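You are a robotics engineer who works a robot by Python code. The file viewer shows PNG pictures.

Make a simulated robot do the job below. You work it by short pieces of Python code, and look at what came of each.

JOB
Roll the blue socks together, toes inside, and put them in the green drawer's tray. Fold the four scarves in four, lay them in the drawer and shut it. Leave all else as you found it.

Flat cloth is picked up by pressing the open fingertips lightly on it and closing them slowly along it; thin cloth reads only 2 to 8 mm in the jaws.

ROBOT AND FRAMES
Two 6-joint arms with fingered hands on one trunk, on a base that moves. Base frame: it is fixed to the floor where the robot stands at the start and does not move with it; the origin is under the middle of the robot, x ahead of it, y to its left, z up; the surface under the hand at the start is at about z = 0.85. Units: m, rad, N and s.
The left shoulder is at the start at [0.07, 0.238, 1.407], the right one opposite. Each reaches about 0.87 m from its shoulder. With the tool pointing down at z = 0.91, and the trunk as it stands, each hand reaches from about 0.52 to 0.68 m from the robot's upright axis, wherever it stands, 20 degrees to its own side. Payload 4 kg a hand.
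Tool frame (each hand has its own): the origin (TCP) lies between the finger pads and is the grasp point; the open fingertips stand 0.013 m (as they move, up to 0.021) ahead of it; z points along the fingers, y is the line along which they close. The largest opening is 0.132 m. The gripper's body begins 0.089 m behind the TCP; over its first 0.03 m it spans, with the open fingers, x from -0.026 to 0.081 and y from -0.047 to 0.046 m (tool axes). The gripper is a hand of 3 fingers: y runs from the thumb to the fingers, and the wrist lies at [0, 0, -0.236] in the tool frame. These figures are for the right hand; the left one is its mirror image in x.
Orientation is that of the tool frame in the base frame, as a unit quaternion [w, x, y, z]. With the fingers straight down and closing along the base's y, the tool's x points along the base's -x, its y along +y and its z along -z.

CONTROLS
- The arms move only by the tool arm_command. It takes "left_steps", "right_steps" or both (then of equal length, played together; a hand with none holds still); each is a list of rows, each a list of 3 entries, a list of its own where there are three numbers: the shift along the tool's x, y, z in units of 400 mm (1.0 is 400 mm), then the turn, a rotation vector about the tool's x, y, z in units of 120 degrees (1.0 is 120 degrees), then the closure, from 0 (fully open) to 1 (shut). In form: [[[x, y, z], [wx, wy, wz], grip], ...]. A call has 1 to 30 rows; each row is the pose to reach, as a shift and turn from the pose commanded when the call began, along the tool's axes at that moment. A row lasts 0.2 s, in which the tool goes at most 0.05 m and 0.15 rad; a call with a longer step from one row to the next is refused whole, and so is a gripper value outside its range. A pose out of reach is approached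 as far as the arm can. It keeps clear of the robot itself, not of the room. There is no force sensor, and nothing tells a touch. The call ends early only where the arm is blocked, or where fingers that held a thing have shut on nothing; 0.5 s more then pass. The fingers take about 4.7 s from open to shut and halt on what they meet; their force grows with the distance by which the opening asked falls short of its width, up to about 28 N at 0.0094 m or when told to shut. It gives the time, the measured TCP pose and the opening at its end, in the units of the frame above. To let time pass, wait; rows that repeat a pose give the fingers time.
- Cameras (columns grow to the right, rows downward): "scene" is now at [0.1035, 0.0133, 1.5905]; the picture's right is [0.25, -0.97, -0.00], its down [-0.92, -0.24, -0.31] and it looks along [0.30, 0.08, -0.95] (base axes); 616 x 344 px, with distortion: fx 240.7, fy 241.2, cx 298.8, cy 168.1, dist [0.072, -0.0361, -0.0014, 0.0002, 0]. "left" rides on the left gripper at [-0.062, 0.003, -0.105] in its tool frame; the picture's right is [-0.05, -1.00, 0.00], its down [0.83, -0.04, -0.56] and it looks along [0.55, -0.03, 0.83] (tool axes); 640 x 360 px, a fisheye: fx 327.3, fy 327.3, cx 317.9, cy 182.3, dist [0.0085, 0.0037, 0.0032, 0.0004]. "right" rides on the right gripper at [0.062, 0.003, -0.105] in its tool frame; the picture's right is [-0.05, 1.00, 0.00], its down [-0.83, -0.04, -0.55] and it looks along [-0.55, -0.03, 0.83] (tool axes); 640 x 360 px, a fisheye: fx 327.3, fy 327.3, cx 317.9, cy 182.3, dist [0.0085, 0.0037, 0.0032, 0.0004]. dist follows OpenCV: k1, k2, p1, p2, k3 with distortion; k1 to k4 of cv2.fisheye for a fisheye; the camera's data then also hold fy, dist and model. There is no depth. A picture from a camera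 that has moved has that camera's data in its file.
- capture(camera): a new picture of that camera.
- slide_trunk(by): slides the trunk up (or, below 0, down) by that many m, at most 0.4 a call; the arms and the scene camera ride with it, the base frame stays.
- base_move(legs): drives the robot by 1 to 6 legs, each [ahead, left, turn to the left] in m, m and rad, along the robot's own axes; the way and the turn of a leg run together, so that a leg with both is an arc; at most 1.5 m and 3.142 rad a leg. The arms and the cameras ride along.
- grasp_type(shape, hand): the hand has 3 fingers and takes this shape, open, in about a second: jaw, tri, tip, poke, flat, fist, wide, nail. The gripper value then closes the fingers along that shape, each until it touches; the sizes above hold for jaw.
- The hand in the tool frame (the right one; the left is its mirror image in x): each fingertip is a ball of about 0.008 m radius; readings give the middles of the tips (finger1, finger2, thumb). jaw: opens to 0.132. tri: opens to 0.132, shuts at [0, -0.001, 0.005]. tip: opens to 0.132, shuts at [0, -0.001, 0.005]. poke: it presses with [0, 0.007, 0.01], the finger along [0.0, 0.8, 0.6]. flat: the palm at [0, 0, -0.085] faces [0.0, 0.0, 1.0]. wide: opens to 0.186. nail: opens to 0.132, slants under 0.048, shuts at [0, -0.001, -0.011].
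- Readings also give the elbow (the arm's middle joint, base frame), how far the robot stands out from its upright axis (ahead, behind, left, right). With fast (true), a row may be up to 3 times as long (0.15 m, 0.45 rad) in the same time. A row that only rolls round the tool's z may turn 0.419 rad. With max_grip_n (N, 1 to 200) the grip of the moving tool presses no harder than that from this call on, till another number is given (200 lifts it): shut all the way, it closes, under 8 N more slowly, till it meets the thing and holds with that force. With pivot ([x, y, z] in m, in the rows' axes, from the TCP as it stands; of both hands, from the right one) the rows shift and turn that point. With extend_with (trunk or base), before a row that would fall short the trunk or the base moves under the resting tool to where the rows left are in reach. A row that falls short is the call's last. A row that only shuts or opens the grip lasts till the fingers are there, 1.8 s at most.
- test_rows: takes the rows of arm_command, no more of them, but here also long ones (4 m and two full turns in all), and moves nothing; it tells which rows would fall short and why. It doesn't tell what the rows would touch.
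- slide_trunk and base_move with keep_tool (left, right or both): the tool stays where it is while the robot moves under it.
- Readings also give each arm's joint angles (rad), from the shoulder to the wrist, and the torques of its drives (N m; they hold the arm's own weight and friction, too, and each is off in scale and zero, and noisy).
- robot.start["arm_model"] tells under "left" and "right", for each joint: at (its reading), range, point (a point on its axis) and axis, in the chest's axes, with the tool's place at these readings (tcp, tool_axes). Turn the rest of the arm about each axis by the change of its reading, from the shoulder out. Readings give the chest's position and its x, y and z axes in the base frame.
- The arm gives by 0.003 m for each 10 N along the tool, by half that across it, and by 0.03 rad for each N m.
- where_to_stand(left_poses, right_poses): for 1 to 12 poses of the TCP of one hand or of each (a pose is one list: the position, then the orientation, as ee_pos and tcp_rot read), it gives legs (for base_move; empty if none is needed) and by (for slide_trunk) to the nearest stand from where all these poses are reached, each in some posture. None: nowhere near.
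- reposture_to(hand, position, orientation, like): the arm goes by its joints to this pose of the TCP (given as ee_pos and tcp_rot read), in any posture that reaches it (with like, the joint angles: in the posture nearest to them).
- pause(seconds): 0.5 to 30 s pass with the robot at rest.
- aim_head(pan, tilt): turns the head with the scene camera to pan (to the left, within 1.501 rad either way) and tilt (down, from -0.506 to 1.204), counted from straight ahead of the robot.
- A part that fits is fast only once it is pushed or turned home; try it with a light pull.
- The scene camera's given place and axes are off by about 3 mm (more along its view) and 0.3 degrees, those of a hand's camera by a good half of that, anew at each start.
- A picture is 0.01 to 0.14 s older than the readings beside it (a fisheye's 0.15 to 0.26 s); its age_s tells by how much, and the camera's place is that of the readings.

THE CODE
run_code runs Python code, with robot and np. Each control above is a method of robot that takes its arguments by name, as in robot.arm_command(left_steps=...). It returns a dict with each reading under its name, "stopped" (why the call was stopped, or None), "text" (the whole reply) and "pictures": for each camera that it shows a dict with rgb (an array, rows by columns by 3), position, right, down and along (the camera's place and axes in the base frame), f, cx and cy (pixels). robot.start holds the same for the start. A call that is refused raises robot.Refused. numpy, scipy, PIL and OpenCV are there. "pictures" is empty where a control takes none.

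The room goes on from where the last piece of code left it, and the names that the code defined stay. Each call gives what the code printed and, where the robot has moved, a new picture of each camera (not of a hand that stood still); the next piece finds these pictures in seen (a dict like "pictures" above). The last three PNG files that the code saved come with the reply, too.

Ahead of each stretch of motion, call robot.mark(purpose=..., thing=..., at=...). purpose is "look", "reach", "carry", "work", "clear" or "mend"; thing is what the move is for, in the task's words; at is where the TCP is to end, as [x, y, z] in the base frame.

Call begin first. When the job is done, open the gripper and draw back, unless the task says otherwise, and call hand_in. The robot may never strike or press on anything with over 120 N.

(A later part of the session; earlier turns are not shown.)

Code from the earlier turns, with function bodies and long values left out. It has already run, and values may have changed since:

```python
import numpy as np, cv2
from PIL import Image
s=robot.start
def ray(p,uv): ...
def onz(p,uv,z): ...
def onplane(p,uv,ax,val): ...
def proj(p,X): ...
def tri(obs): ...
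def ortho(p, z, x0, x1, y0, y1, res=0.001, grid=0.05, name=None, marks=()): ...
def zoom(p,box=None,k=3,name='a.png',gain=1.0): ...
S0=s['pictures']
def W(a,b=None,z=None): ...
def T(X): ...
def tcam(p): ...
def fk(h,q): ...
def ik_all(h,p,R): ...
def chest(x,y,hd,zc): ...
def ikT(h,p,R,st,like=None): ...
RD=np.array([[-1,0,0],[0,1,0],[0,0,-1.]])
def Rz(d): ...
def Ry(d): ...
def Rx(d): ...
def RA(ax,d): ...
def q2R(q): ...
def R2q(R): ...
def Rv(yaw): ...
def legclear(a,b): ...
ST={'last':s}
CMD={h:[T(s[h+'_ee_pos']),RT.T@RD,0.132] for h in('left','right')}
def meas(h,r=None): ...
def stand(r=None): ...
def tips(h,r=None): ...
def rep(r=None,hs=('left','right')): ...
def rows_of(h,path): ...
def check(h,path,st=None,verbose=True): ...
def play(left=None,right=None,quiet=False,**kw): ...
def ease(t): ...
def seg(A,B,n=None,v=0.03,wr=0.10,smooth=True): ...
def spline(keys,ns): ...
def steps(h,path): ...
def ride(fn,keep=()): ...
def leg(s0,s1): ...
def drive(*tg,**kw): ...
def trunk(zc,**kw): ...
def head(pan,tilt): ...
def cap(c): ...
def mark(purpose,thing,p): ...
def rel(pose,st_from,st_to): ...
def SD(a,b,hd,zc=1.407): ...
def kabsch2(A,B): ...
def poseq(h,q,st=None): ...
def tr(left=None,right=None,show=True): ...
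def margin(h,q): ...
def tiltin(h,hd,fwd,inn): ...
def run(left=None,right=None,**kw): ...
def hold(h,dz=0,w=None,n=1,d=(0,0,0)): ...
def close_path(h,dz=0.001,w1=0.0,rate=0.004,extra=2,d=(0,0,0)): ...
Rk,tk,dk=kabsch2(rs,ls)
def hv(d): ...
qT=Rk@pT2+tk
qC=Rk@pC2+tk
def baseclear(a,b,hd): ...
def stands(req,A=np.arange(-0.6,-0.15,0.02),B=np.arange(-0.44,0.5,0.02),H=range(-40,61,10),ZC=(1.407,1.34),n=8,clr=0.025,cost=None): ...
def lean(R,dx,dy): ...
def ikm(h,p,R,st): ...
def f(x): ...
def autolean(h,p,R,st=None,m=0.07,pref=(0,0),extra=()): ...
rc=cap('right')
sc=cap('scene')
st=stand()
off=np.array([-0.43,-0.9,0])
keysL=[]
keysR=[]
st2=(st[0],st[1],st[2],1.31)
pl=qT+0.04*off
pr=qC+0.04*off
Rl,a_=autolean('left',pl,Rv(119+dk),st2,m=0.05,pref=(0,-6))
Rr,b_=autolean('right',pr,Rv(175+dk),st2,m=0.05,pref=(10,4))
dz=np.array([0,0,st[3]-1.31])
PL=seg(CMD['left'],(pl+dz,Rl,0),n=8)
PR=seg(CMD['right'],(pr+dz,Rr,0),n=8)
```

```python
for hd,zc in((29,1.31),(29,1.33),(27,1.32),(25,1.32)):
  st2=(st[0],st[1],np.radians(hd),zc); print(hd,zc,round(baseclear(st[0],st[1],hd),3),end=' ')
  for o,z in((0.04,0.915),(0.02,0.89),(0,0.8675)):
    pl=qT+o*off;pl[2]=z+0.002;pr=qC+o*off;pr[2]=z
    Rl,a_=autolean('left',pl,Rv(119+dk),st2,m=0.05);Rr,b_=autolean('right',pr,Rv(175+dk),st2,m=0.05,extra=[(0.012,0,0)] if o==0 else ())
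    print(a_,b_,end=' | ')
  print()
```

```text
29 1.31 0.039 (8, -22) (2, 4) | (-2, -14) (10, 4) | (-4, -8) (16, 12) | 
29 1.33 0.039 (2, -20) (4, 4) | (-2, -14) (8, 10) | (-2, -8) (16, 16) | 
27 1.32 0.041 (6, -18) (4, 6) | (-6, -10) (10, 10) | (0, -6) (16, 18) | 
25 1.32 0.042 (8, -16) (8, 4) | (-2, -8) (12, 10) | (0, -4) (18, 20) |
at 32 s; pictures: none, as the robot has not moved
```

```python
st2=(st[0],st[1],np.radians(28),1.32)
pl=qT+0.04*off;pl[2]=0.917;pr=qC+0.04*off;pr[2]=0.915
Rl,a_=autolean('left',pl,Rv(119+dk),st2,m=0.05);Rr,b_=autolean('right',pr,Rv(175+dk),st2,m=0.05,pref=(12,12));print(a_,b_)
gl=rel((pl,Rl,0),st2,st);gr=rel((pr,Rr,0),st2,st)
PL=seg(CMD['left'],gl,n=7);PR=seg(CMD['right'],gr,n=7)
check('left',PL);check('right',PR)
run(PL,PR,quiet=True)
drive((st[0],st[1],28))
trunk(1.32)
sc=cap('scene');zoom(sc,(150,90,450,290),k=4.5,gain=1.3)
rc=cap('right');lc=cap('left')
```

```text
(6, -20) (12, 12)
 check left rows 7 worst margin,joint,row (0.053, 5, 4) max jump 0.07 q end [ 0.51 -0.18  0.    1.4   0.22 -1.95  1.94]
 check right rows 7 worst margin,joint,row (0.093, 1, 0) max jump 0.06 q end [ 0.79 -0.18  0.    0.93 -0.07 -1.44 -2.63]
t 35.1 stopped None stand -0.321 -0.195 28.0 z1.359
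  left p [0.1159 0.1299 0.9581] err mm [-1.3 -1.   2. ] rot err [-0.2 -0.2  0.2] w 0.0073 tipz [0.9523 0.9558 0.9596] 
     q [0.497, -0.187, 0.0, 1.433, 0.211, -1.962, 1.939] tq [9.84, -2.21, 0.56, 7.07, 0.49, 0.11, 0.01]
  right p [0.3505 0.021  0.9558] err mm [-0.7 -0.7  1.2] rot err [-0.1  0.3  0.1] w 0.0067 tipz [0.9494 0.954  0.9561] 
     q [0.784, -0.178, 0.0, 0.96, -0.072, -1.461, -2.637] tq [17.53, -2.49, 0.16, 6.3, 0.01, 0.3, 0.0]
t 36.2 stopped None stand -0.321 -0.196 28.0 z1.319
  left p [0.1163 0.1292 0.9196] err mm [-1.3 -1.   2. ] rot err [-0.2 -0.2  0.2] w 0.0073 tipz [0.9138 0.9173 0.9211] 
     q [0.499, -0.187, 0.0, 1.435, 0.213, -1.963, 1.939] tq [9.76, -2.82, 0.51, 6.61, 0.3, 0.17, -0.05]
  right p [0.3503 0.0201 0.9169] err mm [-0.7 -0.7  1.2] rot err [-0.1  0.3  0.1] w 0.0067 tipz [0.9105 0.9151 0.9172] 
     q [0.782, -0.18, 0.0, 0.967, -0.072, -1.466, -2.637] tq [17.0, -2.52, 0.12, 6.36, 0.09, 0.35, -0.02]
at 36 s; pictures: scene, right, left, a.png
```

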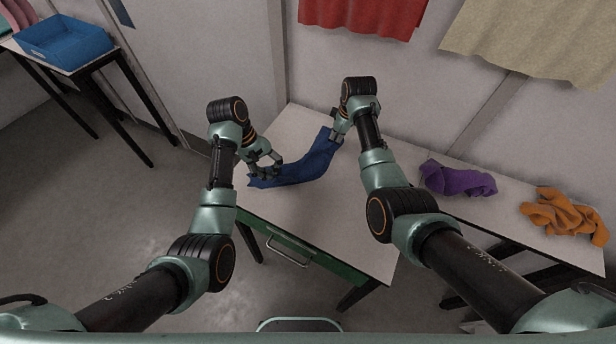

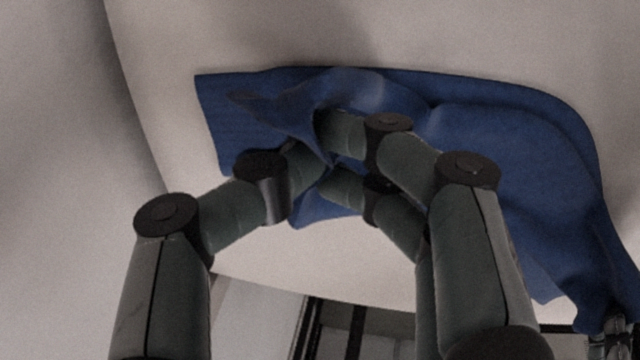

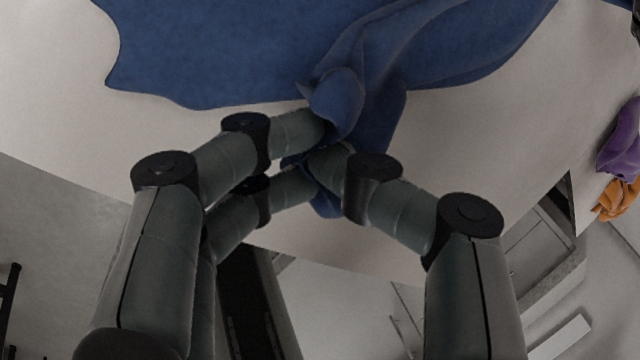

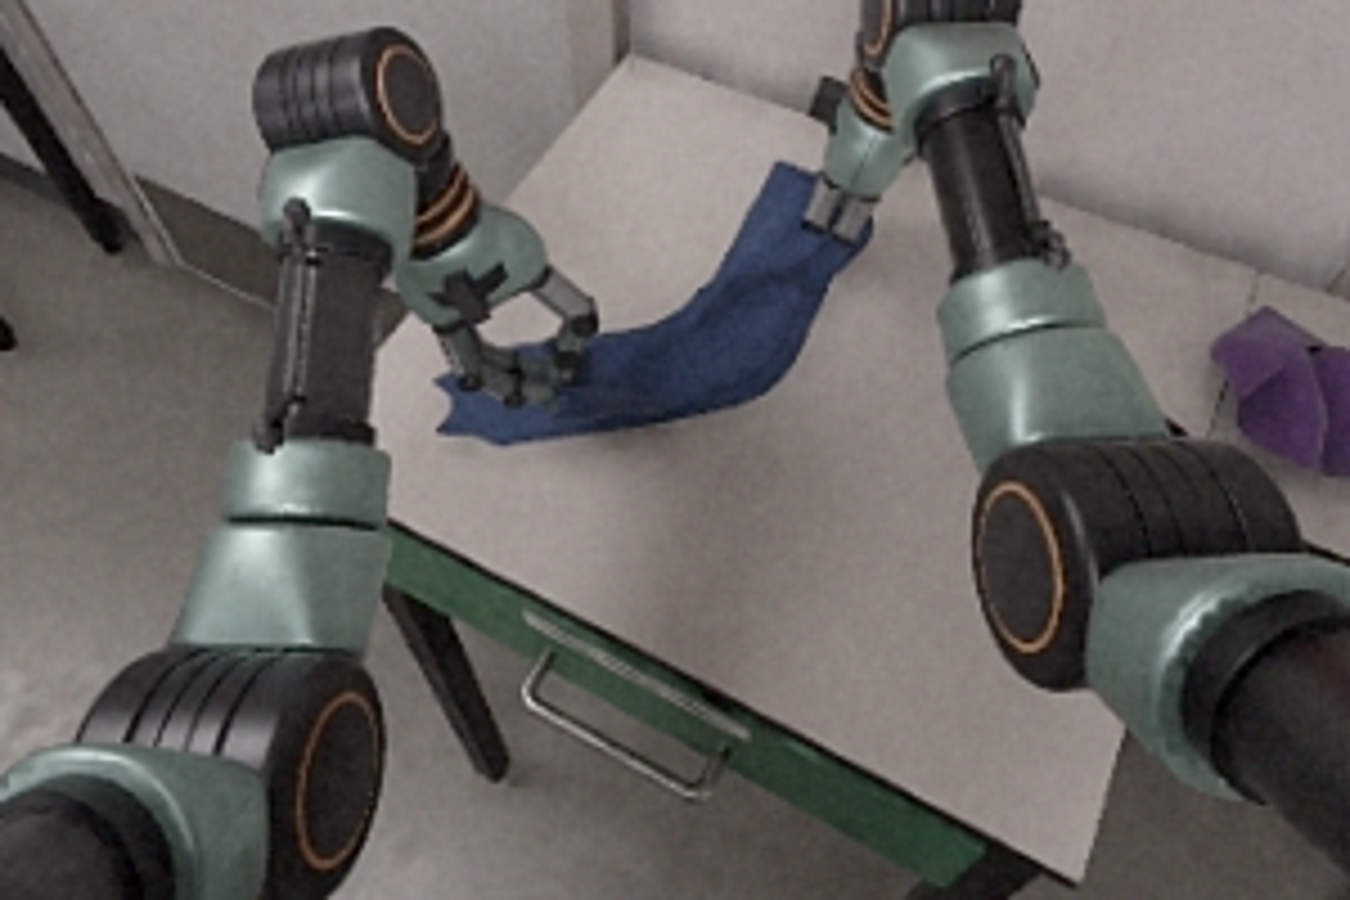

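```python
def tiplocal(w): 
    y=w/2+0.008; return np.array([[0.012,y,0.005],[-0.012,y,0.005],[0,-y,0.004]])
def zfor(R,w,zt,which=(0,1,2)):
    "TCP height so that the lowest of these tips' centres is at zt"
    return zt-(tiplocal(w)[list(which)]@R.T)[:,2].min()
st=stand()
RL1=lean(Rv(119+dk),-2,-9);RR1=lean(Rv(175+dk),17,15)
pl=qT.copy();pl[2]=zfor(RL1,0,0.8625);pr=qC.copy();pr[2]=zfor(RR1,0,0.8625);print(pl,pr)
PL=seg(CMD['left'],(pl,RL1,0),n=6);PR=seg(CMD['right'],(pr,RR1,0),n=6)
check('left',PL);check('right',PR)
run(PL,PR)
sc=cap('scene');zoom(sc,(200,90,400,220),k=7,gain=1.3)
```

```text
[0.1346 0.1656 0.8697] [0.3691 0.0569 0.8723]
 check left rows 6 worst margin,joint,row (0.067, 5, 0) max jump 0.07 q end [ 0.64 -0.21  0.    1.06 -0.03 -1.81  1.89]
 check right rows 6 worst margin,joint,row (0.223, 1, 2) max jump 0.07 q end [ 0.88 -0.2   0.    0.61 -0.09 -1.11 -2.59]
t 38.1 stopped None stand -0.321 -0.196 28.0 z1.319
  left p [0.134  0.1645 0.8707] err mm [-0.6 -1.   1. ] rot err [-0.1 -0.3 -0.1] w 0.0073 tipz [0.8662 0.8696 0.8708] 
     q [0.627, -0.211, 0.0, 1.103, -0.033, -1.819, 1.887] tq [10.47, -2.55, 0.34, 7.17, 0.09, 0.03, 0.04]
  right p [0.3691 0.057  0.8729] err mm [-0.1  0.   0.6] rot err [-0.4  0.6  0.4] w 0.0067 tipz [0.8656 0.8712 0.8737] 
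     q [0.874, -0.197, 0.0, 0.632, -0.093, -1.129, -2.597] tq [17.05, -3.02, 0.17, 6.72, 0.16, 0.26, -0.02]
at 38 s; pictures: scene, right, left, a.png
```

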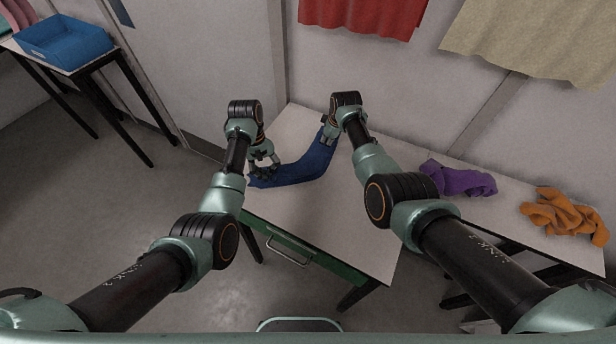

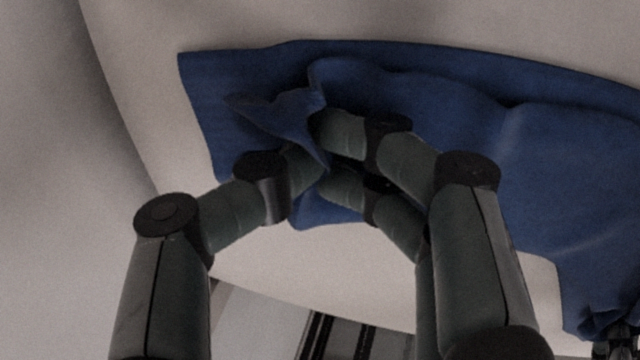

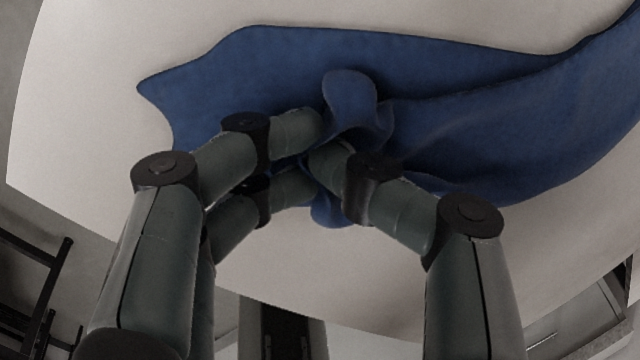

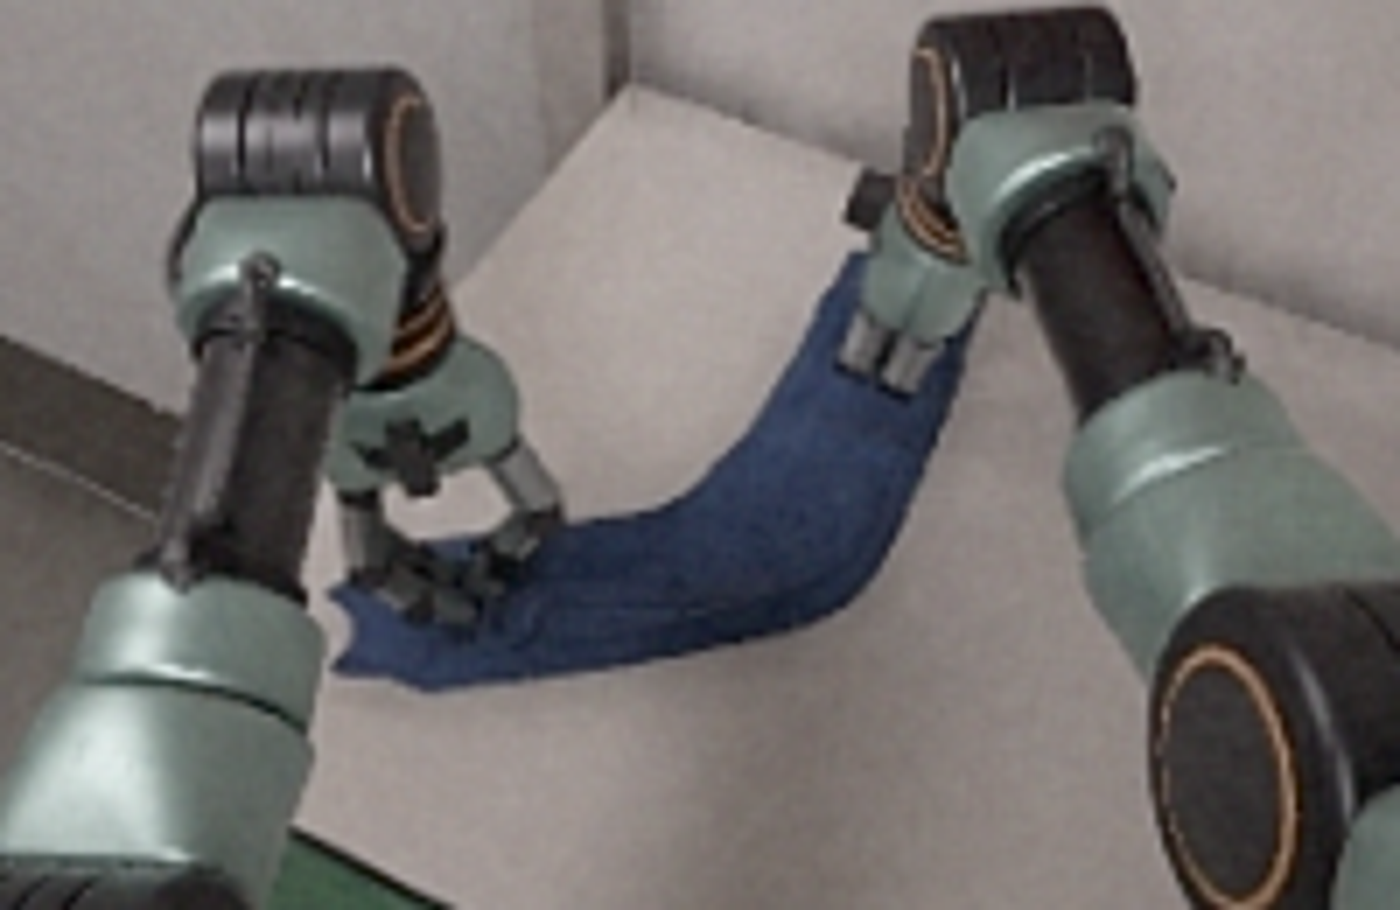

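```python
dT=hv(119+dk);dC=hv(-5+dk)
RL2=lean(Rv(119+dk),-2,-2);RR2=lean(Rv(175+dk),17,10)
a1=pl+0.006*dT;a1[2]=zfor(RL1,0,0.861)
a2=pl+0.031*dT;a2[2]=zfor(RL2,0.05,0.8615)
b1=pr+0.006*dC;b2=pr+0.022*dC;b2[2]=zfor(RR2,0.045,0.863)
PL=spline([CMD['left'],(a1,RL1,0),(a2,RL2,0.052),(a2+[0,0,0.05]+0.005*dT,lean(RL2,4,-4),0.06)],[2,11,4])
PR=spline([CMD['right'],(b1,RR1,0),(b2,RR2,0.045),(b2+[-0.01,0,0.05],RR2,0.06)],[2,11,4])
check('left',PL);check('right',PR)
mark('clear','the right blue sock',a2+[0,0,.05])
run(PL,PR)
sc=cap('scene');lc=cap('left');rc=cap('right');zoom(sc,(200,90,400,220),k=7,gain=1.3)
```

```text
check left rows 17 worst margin,joint,row (0.042, 1, 12) max jump 0.05 q end [ 0.56 -0.17  0.    1.37 -0.04 -1.94  1.84]
 check right rows 17 worst margin,joint,row (-9.0, -1, 6) max jump 0.20 q end [ 1.   -0.22  0.    0.58 -0.17 -1.25 -2.55]
TEST {'right hand would fall short': 'row 8, 9, 10, 11, 12, 13, 14, 15 (row 8: the arm is stretched; short by 0.004 m and 0.0 rad; another posture of the arm reaches the last pose; with extend_with the robot looks for a place from which the rows are in reach)'} idx [ 0  1  2  3  4  5  6  7  8  9 10 11 12 13 14 15 16]
Traceback (most recent call last):
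  File "code34", line 11, in <module>
    run(PL,PR)
    ~~~^^^^^^^
  File "code17", line 10, in run
    assert tr(left,right)
           ~~^^^^^^^^^^^^
AssertionError
at 38 s; pictures: scene
```

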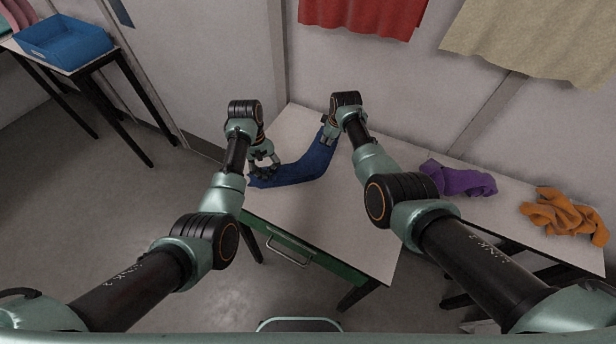

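```python
RR2=lean(Rv(175+dk),20,15)
b2=pr+0.018*dC;b2[2]=zfor(RR2,0.045,0.863)
PR=spline([CMD['right'],(b1,RR1,0),(b2,RR2,0.045),(b2+[-0.01,0,0.05],RR2,0.06)],[2,11,4])
check('right',PR)
run(PL,PR)
sc=cap('scene');lc=cap('left');rc=cap('right');zoom(sc,(200,90,400,220),k=7,gain=1.3)
```

```text
check right rows 17 worst margin,joint,row (0.176, 1, 16) max jump 0.09 q end [ 0.84 -0.22  0.    0.84 -0.14 -1.26 -2.6 ]
t 41.9 stopped None stand -0.321 -0.196 28.0 z1.319
  left p [0.1105 0.1924 0.9181] err mm [-1.4 -1.1  0.8] rot err [ 0.1 -0.1  0.3] w 0.0598 tipz [0.9091 0.9096 0.9182] 
     q [0.55, -0.178, 0.0, 1.395, -0.044, -1.955, 1.845] tq [10.78, -2.58, 0.68, 6.68, -0.07, 0.03, 0.03]
  right p [0.3772 0.0585 0.9315] err mm [ 0.1 -0.   0.3] rot err [-0.2  0.7  0.2] w 0.0595 tipz [0.9111 0.9165 0.9418] 
     q [0.846, -0.216, 0.0, 0.853, -0.134, -1.279, -2.601] tq [18.09, -2.72, 0.11, 6.5, 0.1, 0.49, 0.0]
at 42 s; pictures: scene, right, left, a.png
```

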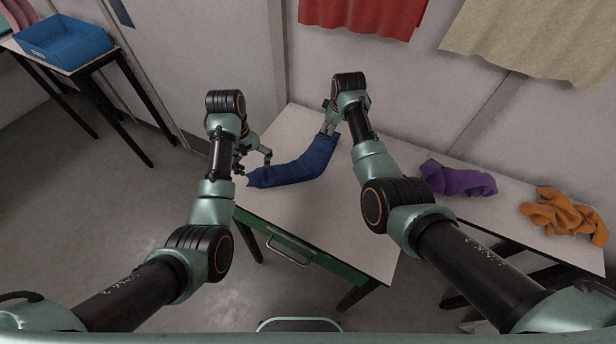

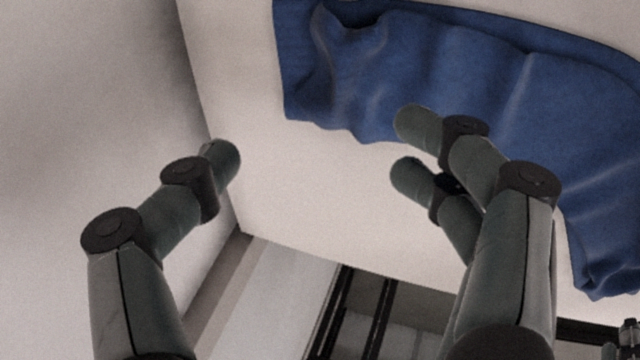

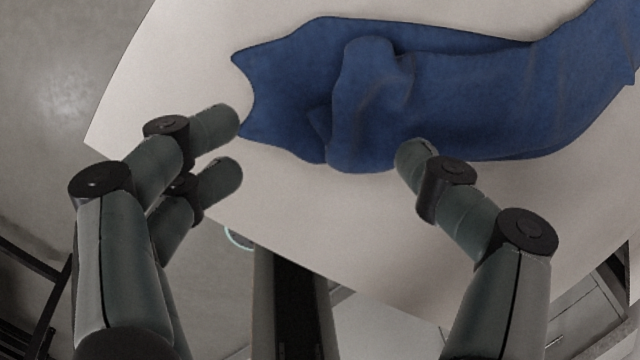

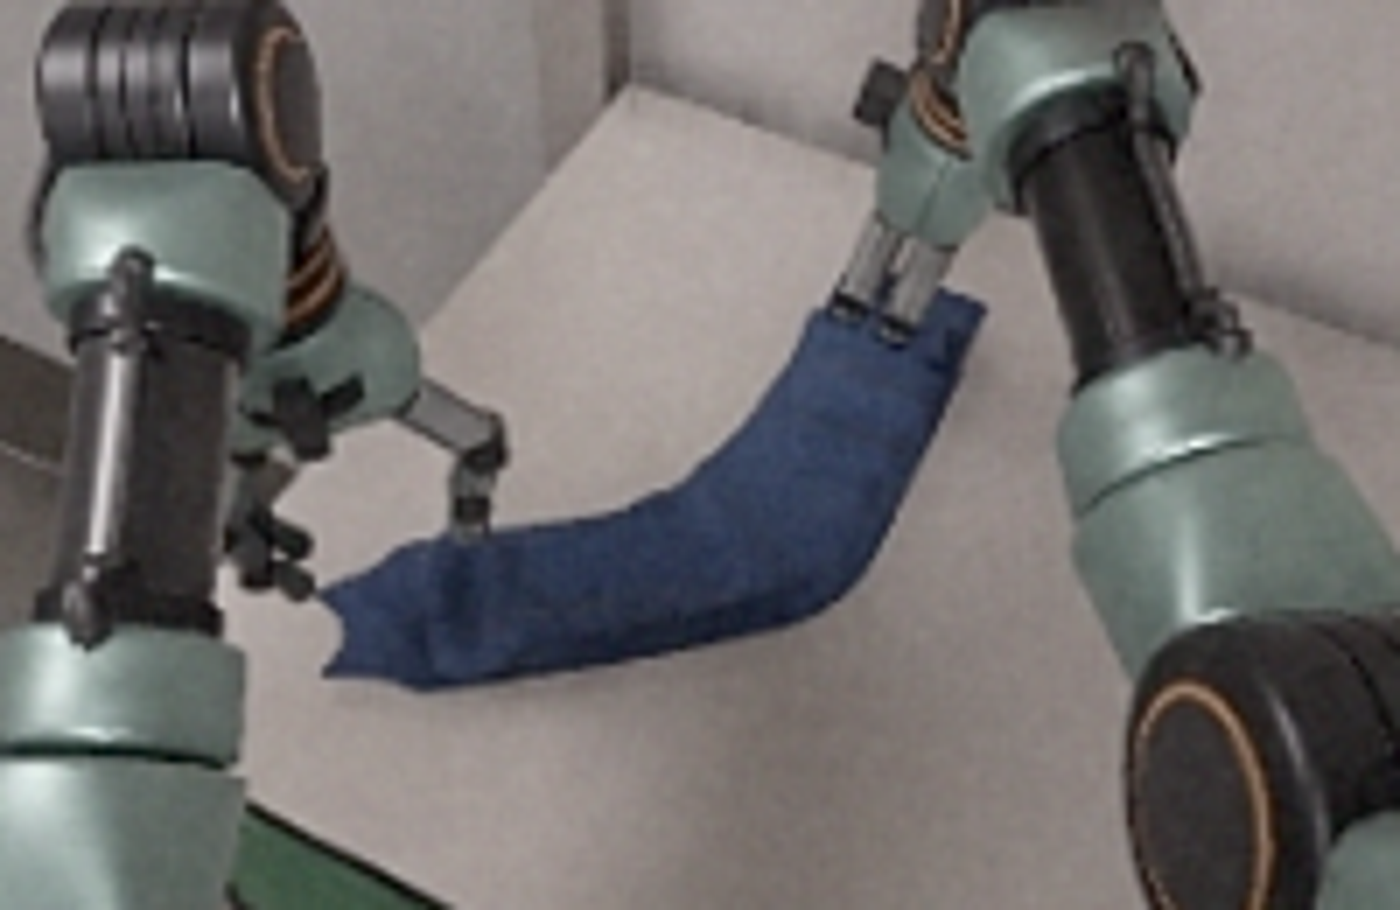

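```python
a=ortho(lc,0.856,0.03,0.3,0.0,0.27,res=0.0004,grid=0.025);b=ortho(rc,0.856,0.2,0.47,-0.05,0.2,res=0.0004,grid=0.025)
a=(255*(np.hstack([a,b])/255.)**0.65).astype(np.uint8)
Image.fromarray(a).save('a.png')
zoom(lc,(200,0,560,200),k=4,name='b.png',gain=1.6)
```

```text
at 42 s; pictures: a.png, b.png
```

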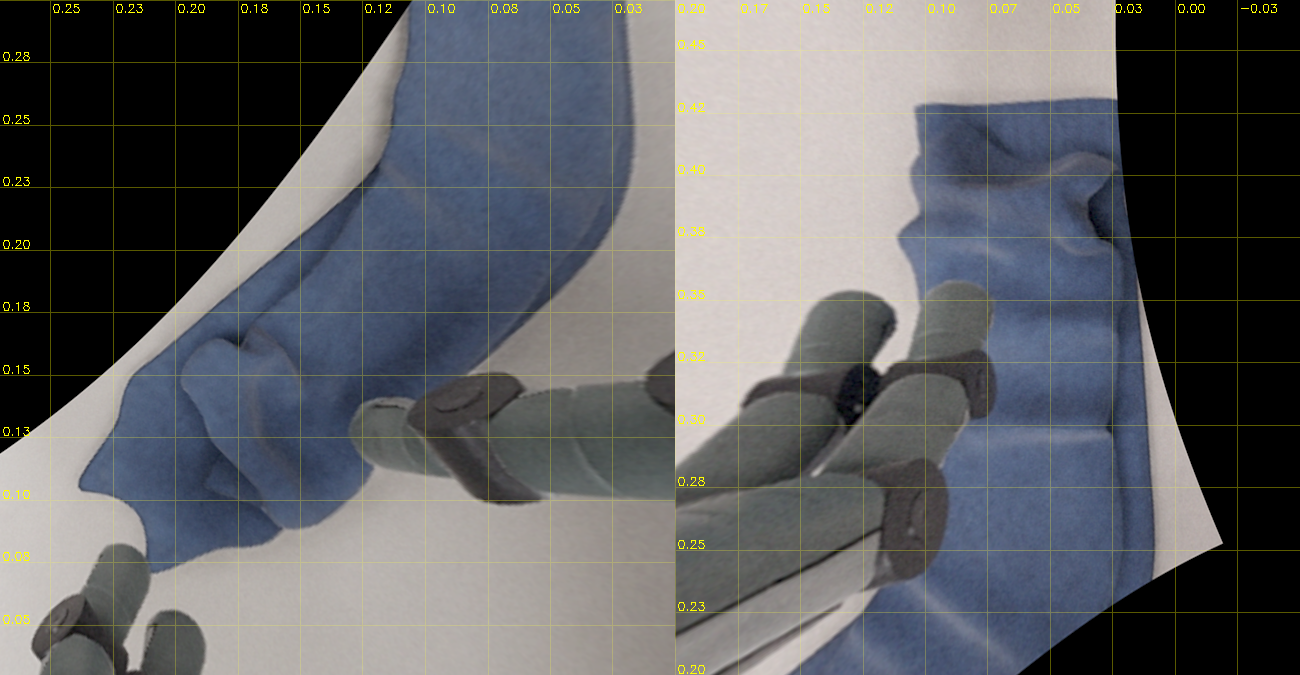

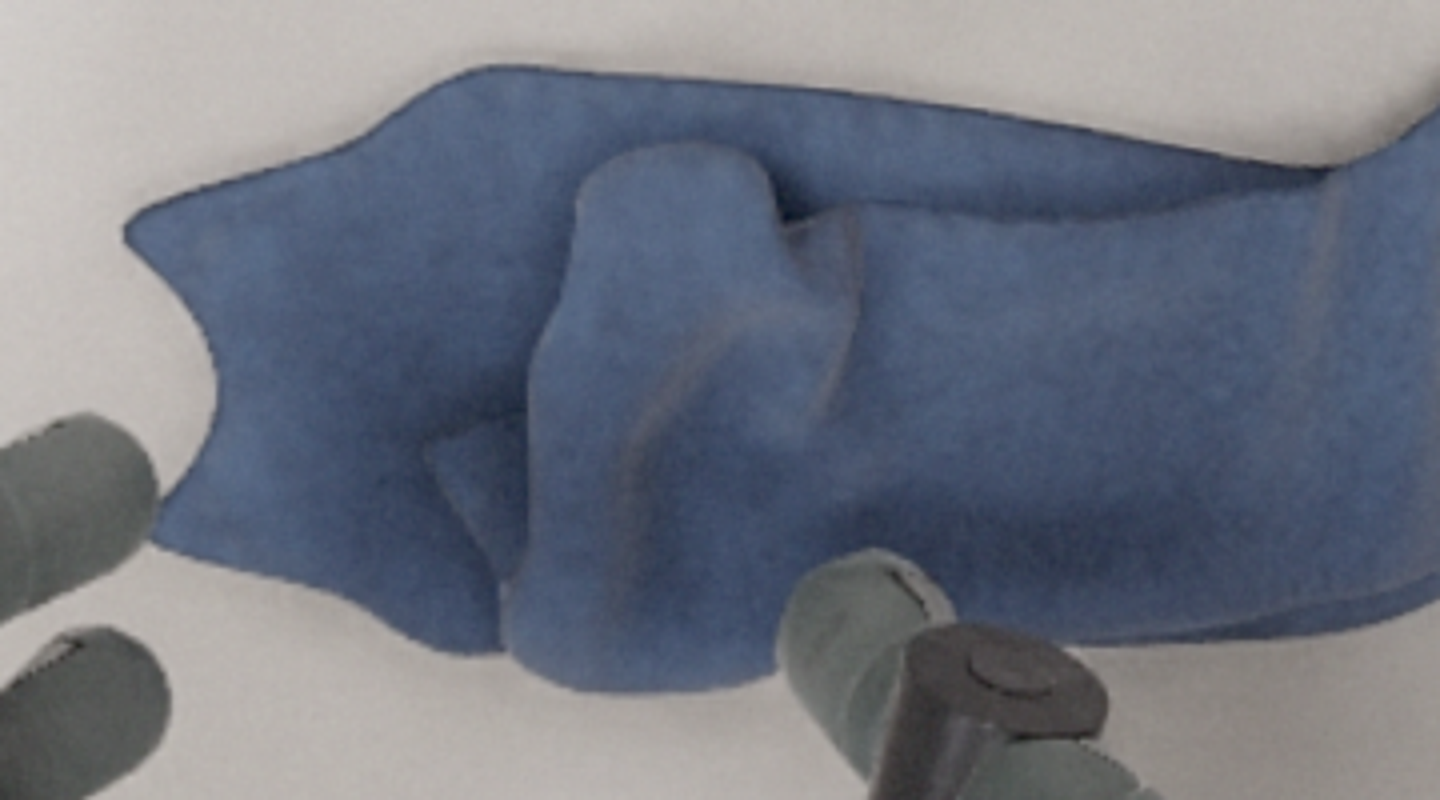

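```python
def toolcam(h):
    p=dict(S0[h]); P,R=np.array(s[h+'_ee_pos']),q2R(s[h+'_tcp_rot'])
    p['position']=R.T@(p['position']-P)
    for k in('right','down','along'): p[k]=R.T@p[k]
    return p
tc=toolcam('right')
for nm,th,fi in(('open',[[113,229],[124,173]],[[543,181],[518,130]]),('0.05',[[117,225],[193,168]],[[524,174],[453,125]]),('shut',[[163,212],[260,165]],[[468,167],[388,122]])):
    print(nm,'thumb',onplane(tc,th,0,0.011).round(4).tolist(),'finger',onplane(tc,fi,0,0.023).round(4).tolist())
print(onplane(tc,[[494,174],[555,176]],0,0.023))
# stand for rolling with the right hand
def Rroll(dirdeg,phi,side=0):
    "fingers at the rear, thumb in front; phi>0: wrist leans toward the rolling direction"
    return RA(hv(dirdeg+90),phi)@RA(hv(dirdeg),side)@Rv(dirdeg+180)
print(Rroll(-49,40)[:,2],hv(-49))
c0=np.array([0.118,0.18,0.875]);c1=np.array([0.2,0.085,0.885])
req=[('right',c0+[-.01,.02,0],Rroll(-49,-40)),('right',c0+[0,0,.04],Rroll(-49,0)),('right',c0+[0,0,.02],Rroll(-49,60)),('right',c1,Rroll(-40,60)),('right',c1,Rroll(-40,-40))]
for zc in(1.32,1.38,1.42): print(stands(req,A=np.arange(-0.56,-0.25,0.03),B=np.arange(-0.1,0.5,0.03),H=range(15,56,10),ZC=(zc,),n=6))
```

```text
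open thumb [[0.011, -0.0557, -0.0481], [0.011, -0.0684, -0.0181]] finger [[0.023, 0.0538, -0.0513], [0.023, 0.0628, -0.0235]]
0.05 thumb [[0.011, -0.0552, -0.0464], [0.011, -0.0406, -0.0178]] finger [[0.023, 0.05, -0.048], [0.023, 0.0413, -0.02]]
shut thumb [[0.011, -0.0422, -0.0409], [0.011, -0.0177, -0.0184]] finger [[0.023, 0.0361, -0.044], [0.023, 0.0217, -0.0172]]
[[ 0.023   0.0416 -0.0475]
 [ 0.023   0.059  -0.0495]]
[-0.4217  0.4851 -0.766 ] [ 0.6561 -0.7547  0.    ]
[(0.096, 0.096, -0.38, 0.14, 55.0, 1.32), (0.095, 0.095, -0.41, 0.08, 55.0, 1.32), (0.08, 0.08, -0.41, 0.11, 55.0, 1.32), (0.063, 0.063, -0.41, 0.14, 55.0, 1.32), (0.041, 0.041, -0.41, 0.05, 55.0, 1.32), (0.033, 0.033, -0.38, 0.11, 55.0, 1.32)]
[(0.109, 0.109, -0.35, 0.17, 55.0, 1.38), (0.088, 0.088, -0.38, 0.11, 55.0, 1.38), (0.04, 0.04, -0.38, 0.14, 55.0, 1.38), (0.003, 0.003, -0.38, 0.08, 55.0, 1.38)]
[(0.062, 0.062, -0.32, 0.2, 55.0, 1.42)]
at 42 s; pictures: none, as the robot has not moved
```

```python
c0=np.array([0.118,0.18,0.872]);c1=np.array([0.16,0.135,0.88])
req=[('right',c0,Rroll(-49,-45)),('right',c0+[0,0,.05],Rroll(-49,0)),('right',c1,Rroll(-49,60)),('right',c0+[0,0,.06],Rroll(-49,-35)),('right',c1+[0,0,.06],Rroll(-49,50))]
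for zc in(1.32,1.36,1.40,1.44): print(stands(req,A=np.arange(-0.56,-0.25,0.02),B=np.arange(-0.1,0.5,0.02),H=range(25,76,5),ZC=(zc,),n=7))
```

```text
[(0.06, 0.06, -0.4, 0.28, 35.0, 1.32), (0.059, 0.059, -0.38, 0.3, 35.0, 1.32), (0.046, 0.046, -0.46, -0.1, 55.0, 1.32), (0.045, 0.045, -0.44, 0.2, 40.0, 1.32), (0.038, 0.038, -0.4, 0.3, 35.0, 1.32), (0.035, 0.035, -0.42, 0.26, 35.0, 1.32), (0.033, 0.033, -0.42, 0.22, 40.0, 1.32)]
[(0.142, 0.142, -0.36, 0.28, 40.0, 1.36), (0.136, 0.136, -0.38, 0.26, 40.0, 1.36), (0.135, 0.135, -0.4, 0.24, 40.0, 1.36), (0.126, 0.126, -0.42, 0.22, 40.0, 1.36), (0.115, 0.115, -0.38, 0.28, 40.0, 1.36), (0.115, 0.115, -0.4, 0.26, 40.0, 1.36), (0.11, 0.11, -0.36, 0.32, 35.0, 1.36)]
[(0.2, 0.219, -0.34, 0.28, 45.0, 1.4), (0.199, 0.199, -0.36, 0.26, 45.0, 1.4), (0.195, 0.195, -0.34, 0.32, 40.0, 1.4), (0.194, 0.194, -0.32, 0.32, 40.0, 1.4), (0.193, 0.193, -0.36, 0.28, 45.0, 1.4), (0.187, 0.187, -0.38, 0.24, 45.0, 1.4), (0.183, 0.183, -0.34, 0.3, 40.0, 1.4)]
[(0.2, 0.264, -0.34, 0.26, 50.0, 1.44), (0.2, 0.263, -0.32, 0.3, 45.0, 1.44), (0.2, 0.244, -0.34, 0.24, 50.0, 1.44), (0.2, 0.232, -0.34, 0.22, 55.0, 1.44), (0.2, 0.228, -0.34, 0.2, 55.0, 1.44), (0.2, 0.22, -0.32, 0.26, 50.0, 1.44), (0.2, 0.215, -0.36, 0.22, 55.0, 1.44)]
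at 42 s; pictures: none, as the robot has not moved
```

```python
sdir=hv(-49); s00=np.array([0.096,0.214,0])
def sp(sv,z,lat=0): return s00+sv*sdir+lat*hv(41)+np.array([0,0,z])
st1=SD(-0.34,0.26,48,1.42)
mark('reach','the blue socks (toes)',sp(0.006,0.92))
trunk(1.42)
st=stand()
gr=rel((sp(0.006,0.925),Rroll(-49,-3),0.032),st1,st)
c,Rc=chest(*st)
gl=(c+Rc@np.array([0.36,0.30,-0.40]),Rc@Ry(-20)@RD,0.06)
PL=seg(CMD['left'],gl,n=16);PR=seg(CMD['right'],gr,n=16)
check('left',PL);check('right',PR);print(gr[0],gl[0],steps('right',PR))
run(PL,PR)
drive((-0.34,0.26,48))
head(-0.7,1.05)
sc=cap('scene');rc=cap('right')
def view(p,z,cen,half=0.12,res=0.0003,grid=0.02,marks=(),g=0.7):
    a=ortho(p,z,cen[0]-half,cen[0]+half,cen[1]-half,cen[1]+half,res=res,grid=grid,marks=marks)
    return (255*(a/255.)**g).astype(np.uint8)
Image.fromarray(np.hstack([view(sc,0.855,sp(0.05,0),marks=[sp(0,0),sp(.05,0)]),view(rc,0.855,sp(0.05,0),marks=[sp(0,0),sp(.05,0)])])).save('a.png')
```

```text
t 43.7 stopped None stand -0.320 -0.195 28.0 z1.420
  left p [0.1104 0.1925 1.0183] err mm [-1.4 -1.1  0.9] rot err [ 0.1 -0.1  0.3] w 0.0598 tipz [1.0092 1.0098 1.0184] 
     q [0.55, -0.176, 0.0, 1.396, -0.044, -1.955, 1.845] tq [10.92, -2.12, 0.62, 7.22, 0.05, -0.03, 0.0]
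  right p [0.3768 0.0581 1.0306] err mm [ 0.1 -0.   0.3] rot err [-0.2  0.7  0.2] w 0.0595 tipz [1.0102 1.0156 1.0409] 
     q [0.841, -0.216, 0.0, 0.859, -0.134, -1.279, -2.602] tq [17.91, -3.01, 0.25, 6.97, 0.06, 0.29, -0.02]
 check left rows 16 worst margin,joint,row (0.013, 5, 5) max jump 0.10 q end [-0.38  0.63  0.    2.41  0.45 -1.57  2.02]
 check right rows 16 worst margin,joint,row (-0.008, 1, 4) max jump 0.16 q end [-0.59  0.79  0.    2.21  0.59 -1.5  -1.01]
[ 0.0756 -0.3935  0.9251] [-0.1405  0.2398  1.0201] (np.float64(0.0431), np.float64(0.105))
t 48.0 stopped None stand -0.324 -0.198 28.0 z1.420
  left p [-0.1429  0.2375  1.0201] err mm [-2.4 -2.4  0. ] rot err [-0.2 -0.3  0.2] w 0.0599 tipz [1.0195 1.0112 1.0166] 
     q [-0.393, 0.641, 0.0, 2.416, 0.457, -1.559, 2.04] tq [1.66, 6.11, 0.36, 6.2, -0.24, 0.35, -0.01]
  right p [ 0.0767 -0.3945  0.9297] err mm [ 1.  -1.   4.6] rot err [-0.1  0.5  0.1] w 0.0337 tipz [0.9229 0.9228 0.9277] 
     q [-0.583, 0.813, 0.0, 2.215, 0.616, -1.51, -0.995] tq [1.63, 6.17, 0.21, 4.72, -0.03, -0.09, -0.04]
t 51.0 stopped None stand -0.336 0.256 48.0 z1.420
  left p [-0.315   0.7274  1.0208] err mm [-1.4 -3.  -0. ] rot err [-0.1 -0.3  0.2] w 0.0599 tipz [1.0203 1.012  1.0172] 
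     q [-0.393, 0.641, 0.0, 2.416, 0.457, -1.559, 2.039] tq [1.69, 6.12, 0.53, 5.96, -0.4, 0.26, -0.05]
  right p [0.1077 0.2087 0.9295] err mm [ 1.3 -0.6  4.6] rot err [-0.3  0.4  0.1] w 0.0337 tipz [0.9227 0.9226 0.9275] 
     q [-0.583, 0.813, 0.0, 2.215, 0.616, -1.51, -0.995] tq [1.71, 6.23, 0.12, 4.81, 0.14, 0.02, -0.01]
at 52 s; pictures: scene, right, left, a.png
```

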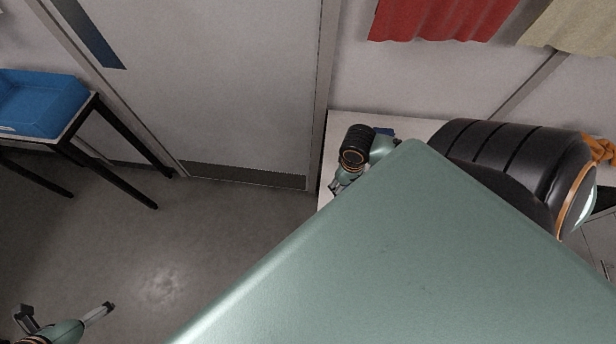

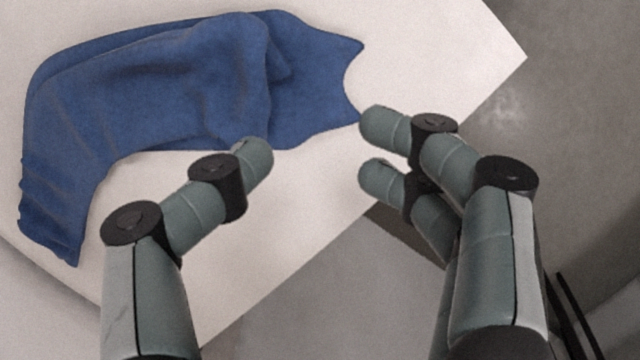

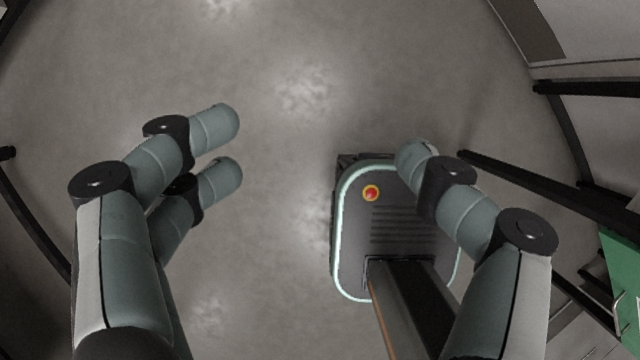

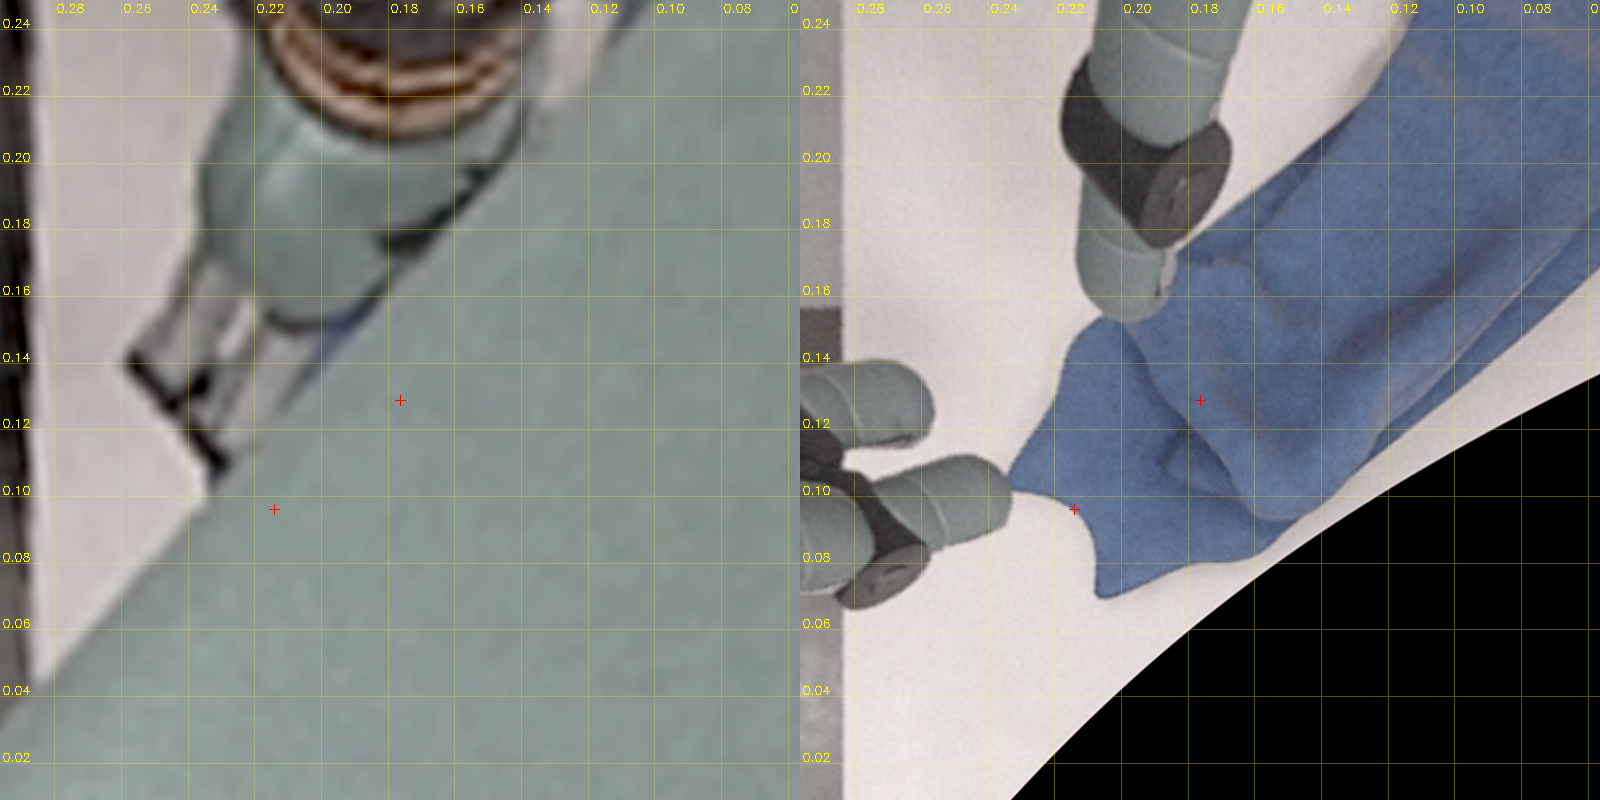

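```python
def sync(*hs):
    for h in hs or CMD: CMD[h][0],CMD[h][1]=meas(h)
sync()
R=Rroll(-49,-3);p=sp(0.008,0,-0.003);p[2]=zfor(R,0.032,0.8565)
PR=spline([CMD['right'],(p+[0,0,.01]-0.003*sdir,R,.032),(p,R,.032)],[3,2])
check('right',PR);run(None,PR)
mark('work','the blue socks (roll)',sp(0.11,0.88))
play(None,close_path('right',dz=0.0,d=0.004*sdir))
print(ST['last']['right_fingertips'])
rc=cap('right');zoom(rc,(120,0,520,240),k=3.5,gain=1.4)
```

```text
check right rows 5 worst margin,joint,row (0.363, 3, 0) max jump 0.08 q end [-0.56  0.55  0.    2.03  0.42 -1.44 -1.2 ]
t 53.9 stopped None stand -0.338 0.258 48.0 z1.420
  right p [0.0976 0.207  0.8652] err mm [-1.4  1.   2.5] rot err [-0.   0.1  0.2] w 0.0337 tipz [0.8583 0.8584 0.8632] 
     q [-0.564, 0.56, 0.0, 2.044, 0.424, -1.44, -1.199] tq [-0.93, 5.75, 0.21, 3.76, -0.4, 0.03, 0.03]
t 57.2 stopped None stand -0.337 0.258 48.0 z1.420
  right p [0.1012 0.2029 0.863 ] err mm [-0.4 -0.1  0.3] rot err [-0.2  0.   0.1] w 0.007 tipz [0.8593 0.8609 0.8628] 
     q [-0.567, 0.574, 0.0, 2.033, 0.433, -1.428, -1.194] tq [-0.38, 5.66, 0.14, 4.8, 0.0, -0.04, -0.02]
[[0.0114, 0.0071, 0.0034], [-0.0125, 0.0064, 0.0017], [0.0001, -0.0041, 0.0004]]
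at 57 s; pictures: scene, right, a.png
```

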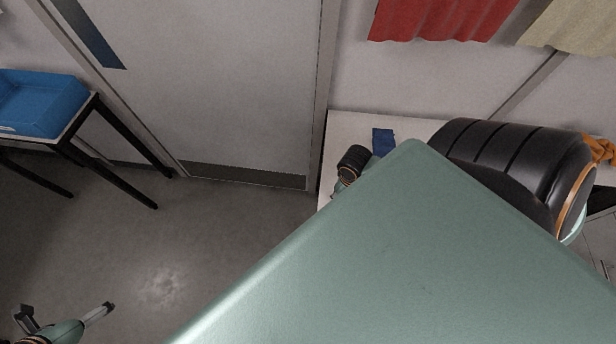

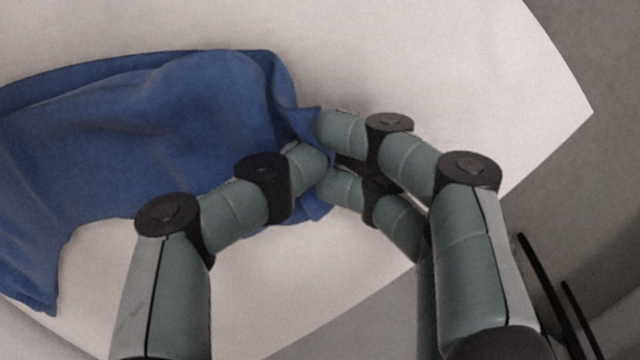

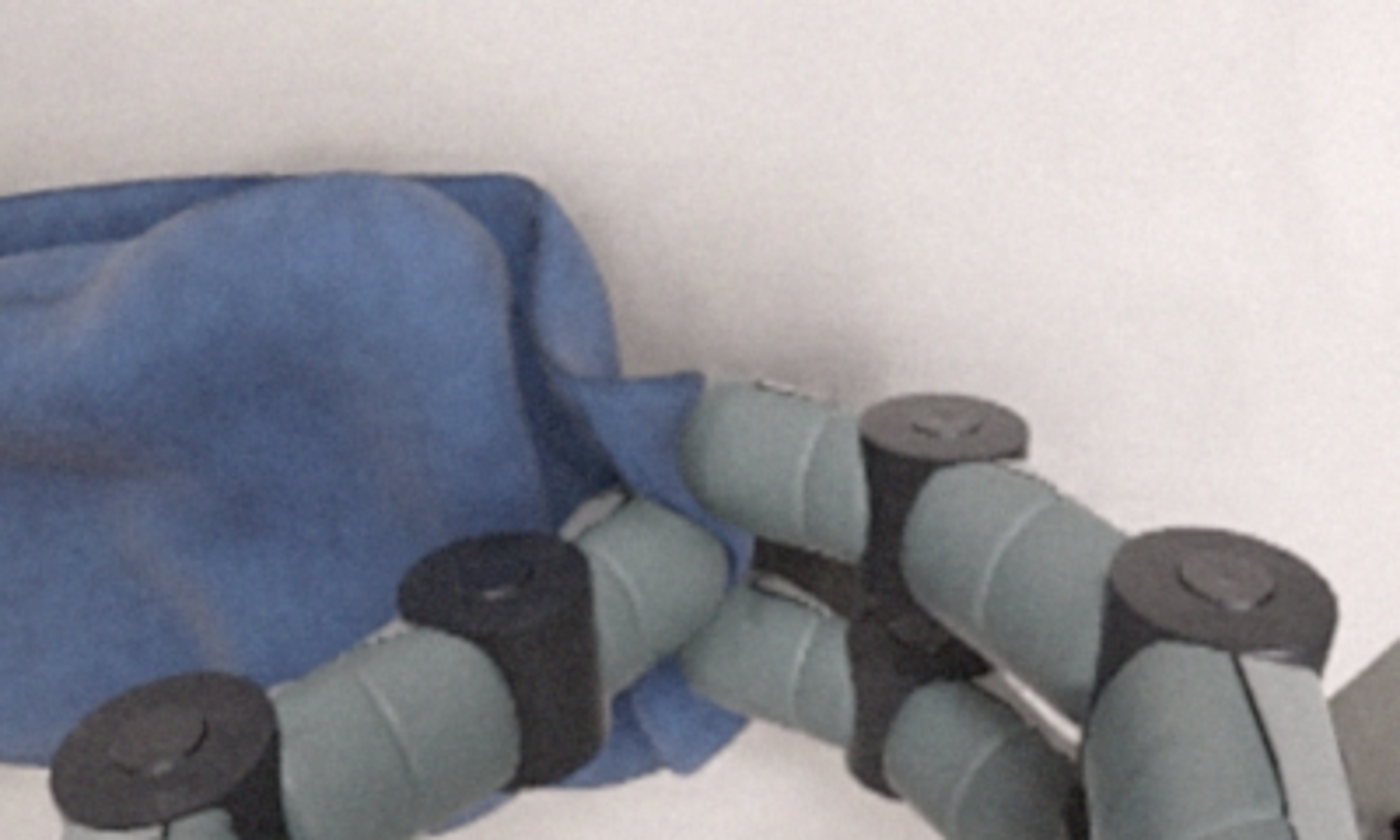

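```python
def K(sv,hz,phi,w=0,lat=-0.003,d=-49): return (sp(sv,0.85+hz,lat),Rroll(d,phi),w)
PR=spline([CMD['right'],K(0.022,0.038,5),K(0.047,0.054,18),K(0.08,0.049,33),K(0.103,0.032,45),K(0.108,0.022,48)],[2,2,2,2,2])
check('right',PR);run(None,PR)
rc=cap('right');zoom(rc,(120,0,520,240),k=3.5,gain=1.4)
```

```text
check right rows 10 worst margin,joint,row (0.17, 0, 4) max jump 0.49 q end [-0.42  0.93  0.    1.09  1.97 -1.37 -2.29]
t 59.8 stopped None stand -0.336 0.258 48.0 z1.421
  right p [0.1649 0.1306 0.8726] err mm [0.3 0.1 0.6] rot err [ 0.2 -0.  -0.2] w 0.0057 tipz [0.8756 0.8763 0.8693] 
     q [-0.443, 0.937, 0.0, 1.105, 1.993, -1.353, -2.295] tq [1.15, 11.34, 0.21, 1.48, 0.28, -0.24, 0.03]
at 60 s; pictures: scene, right, a.png
```

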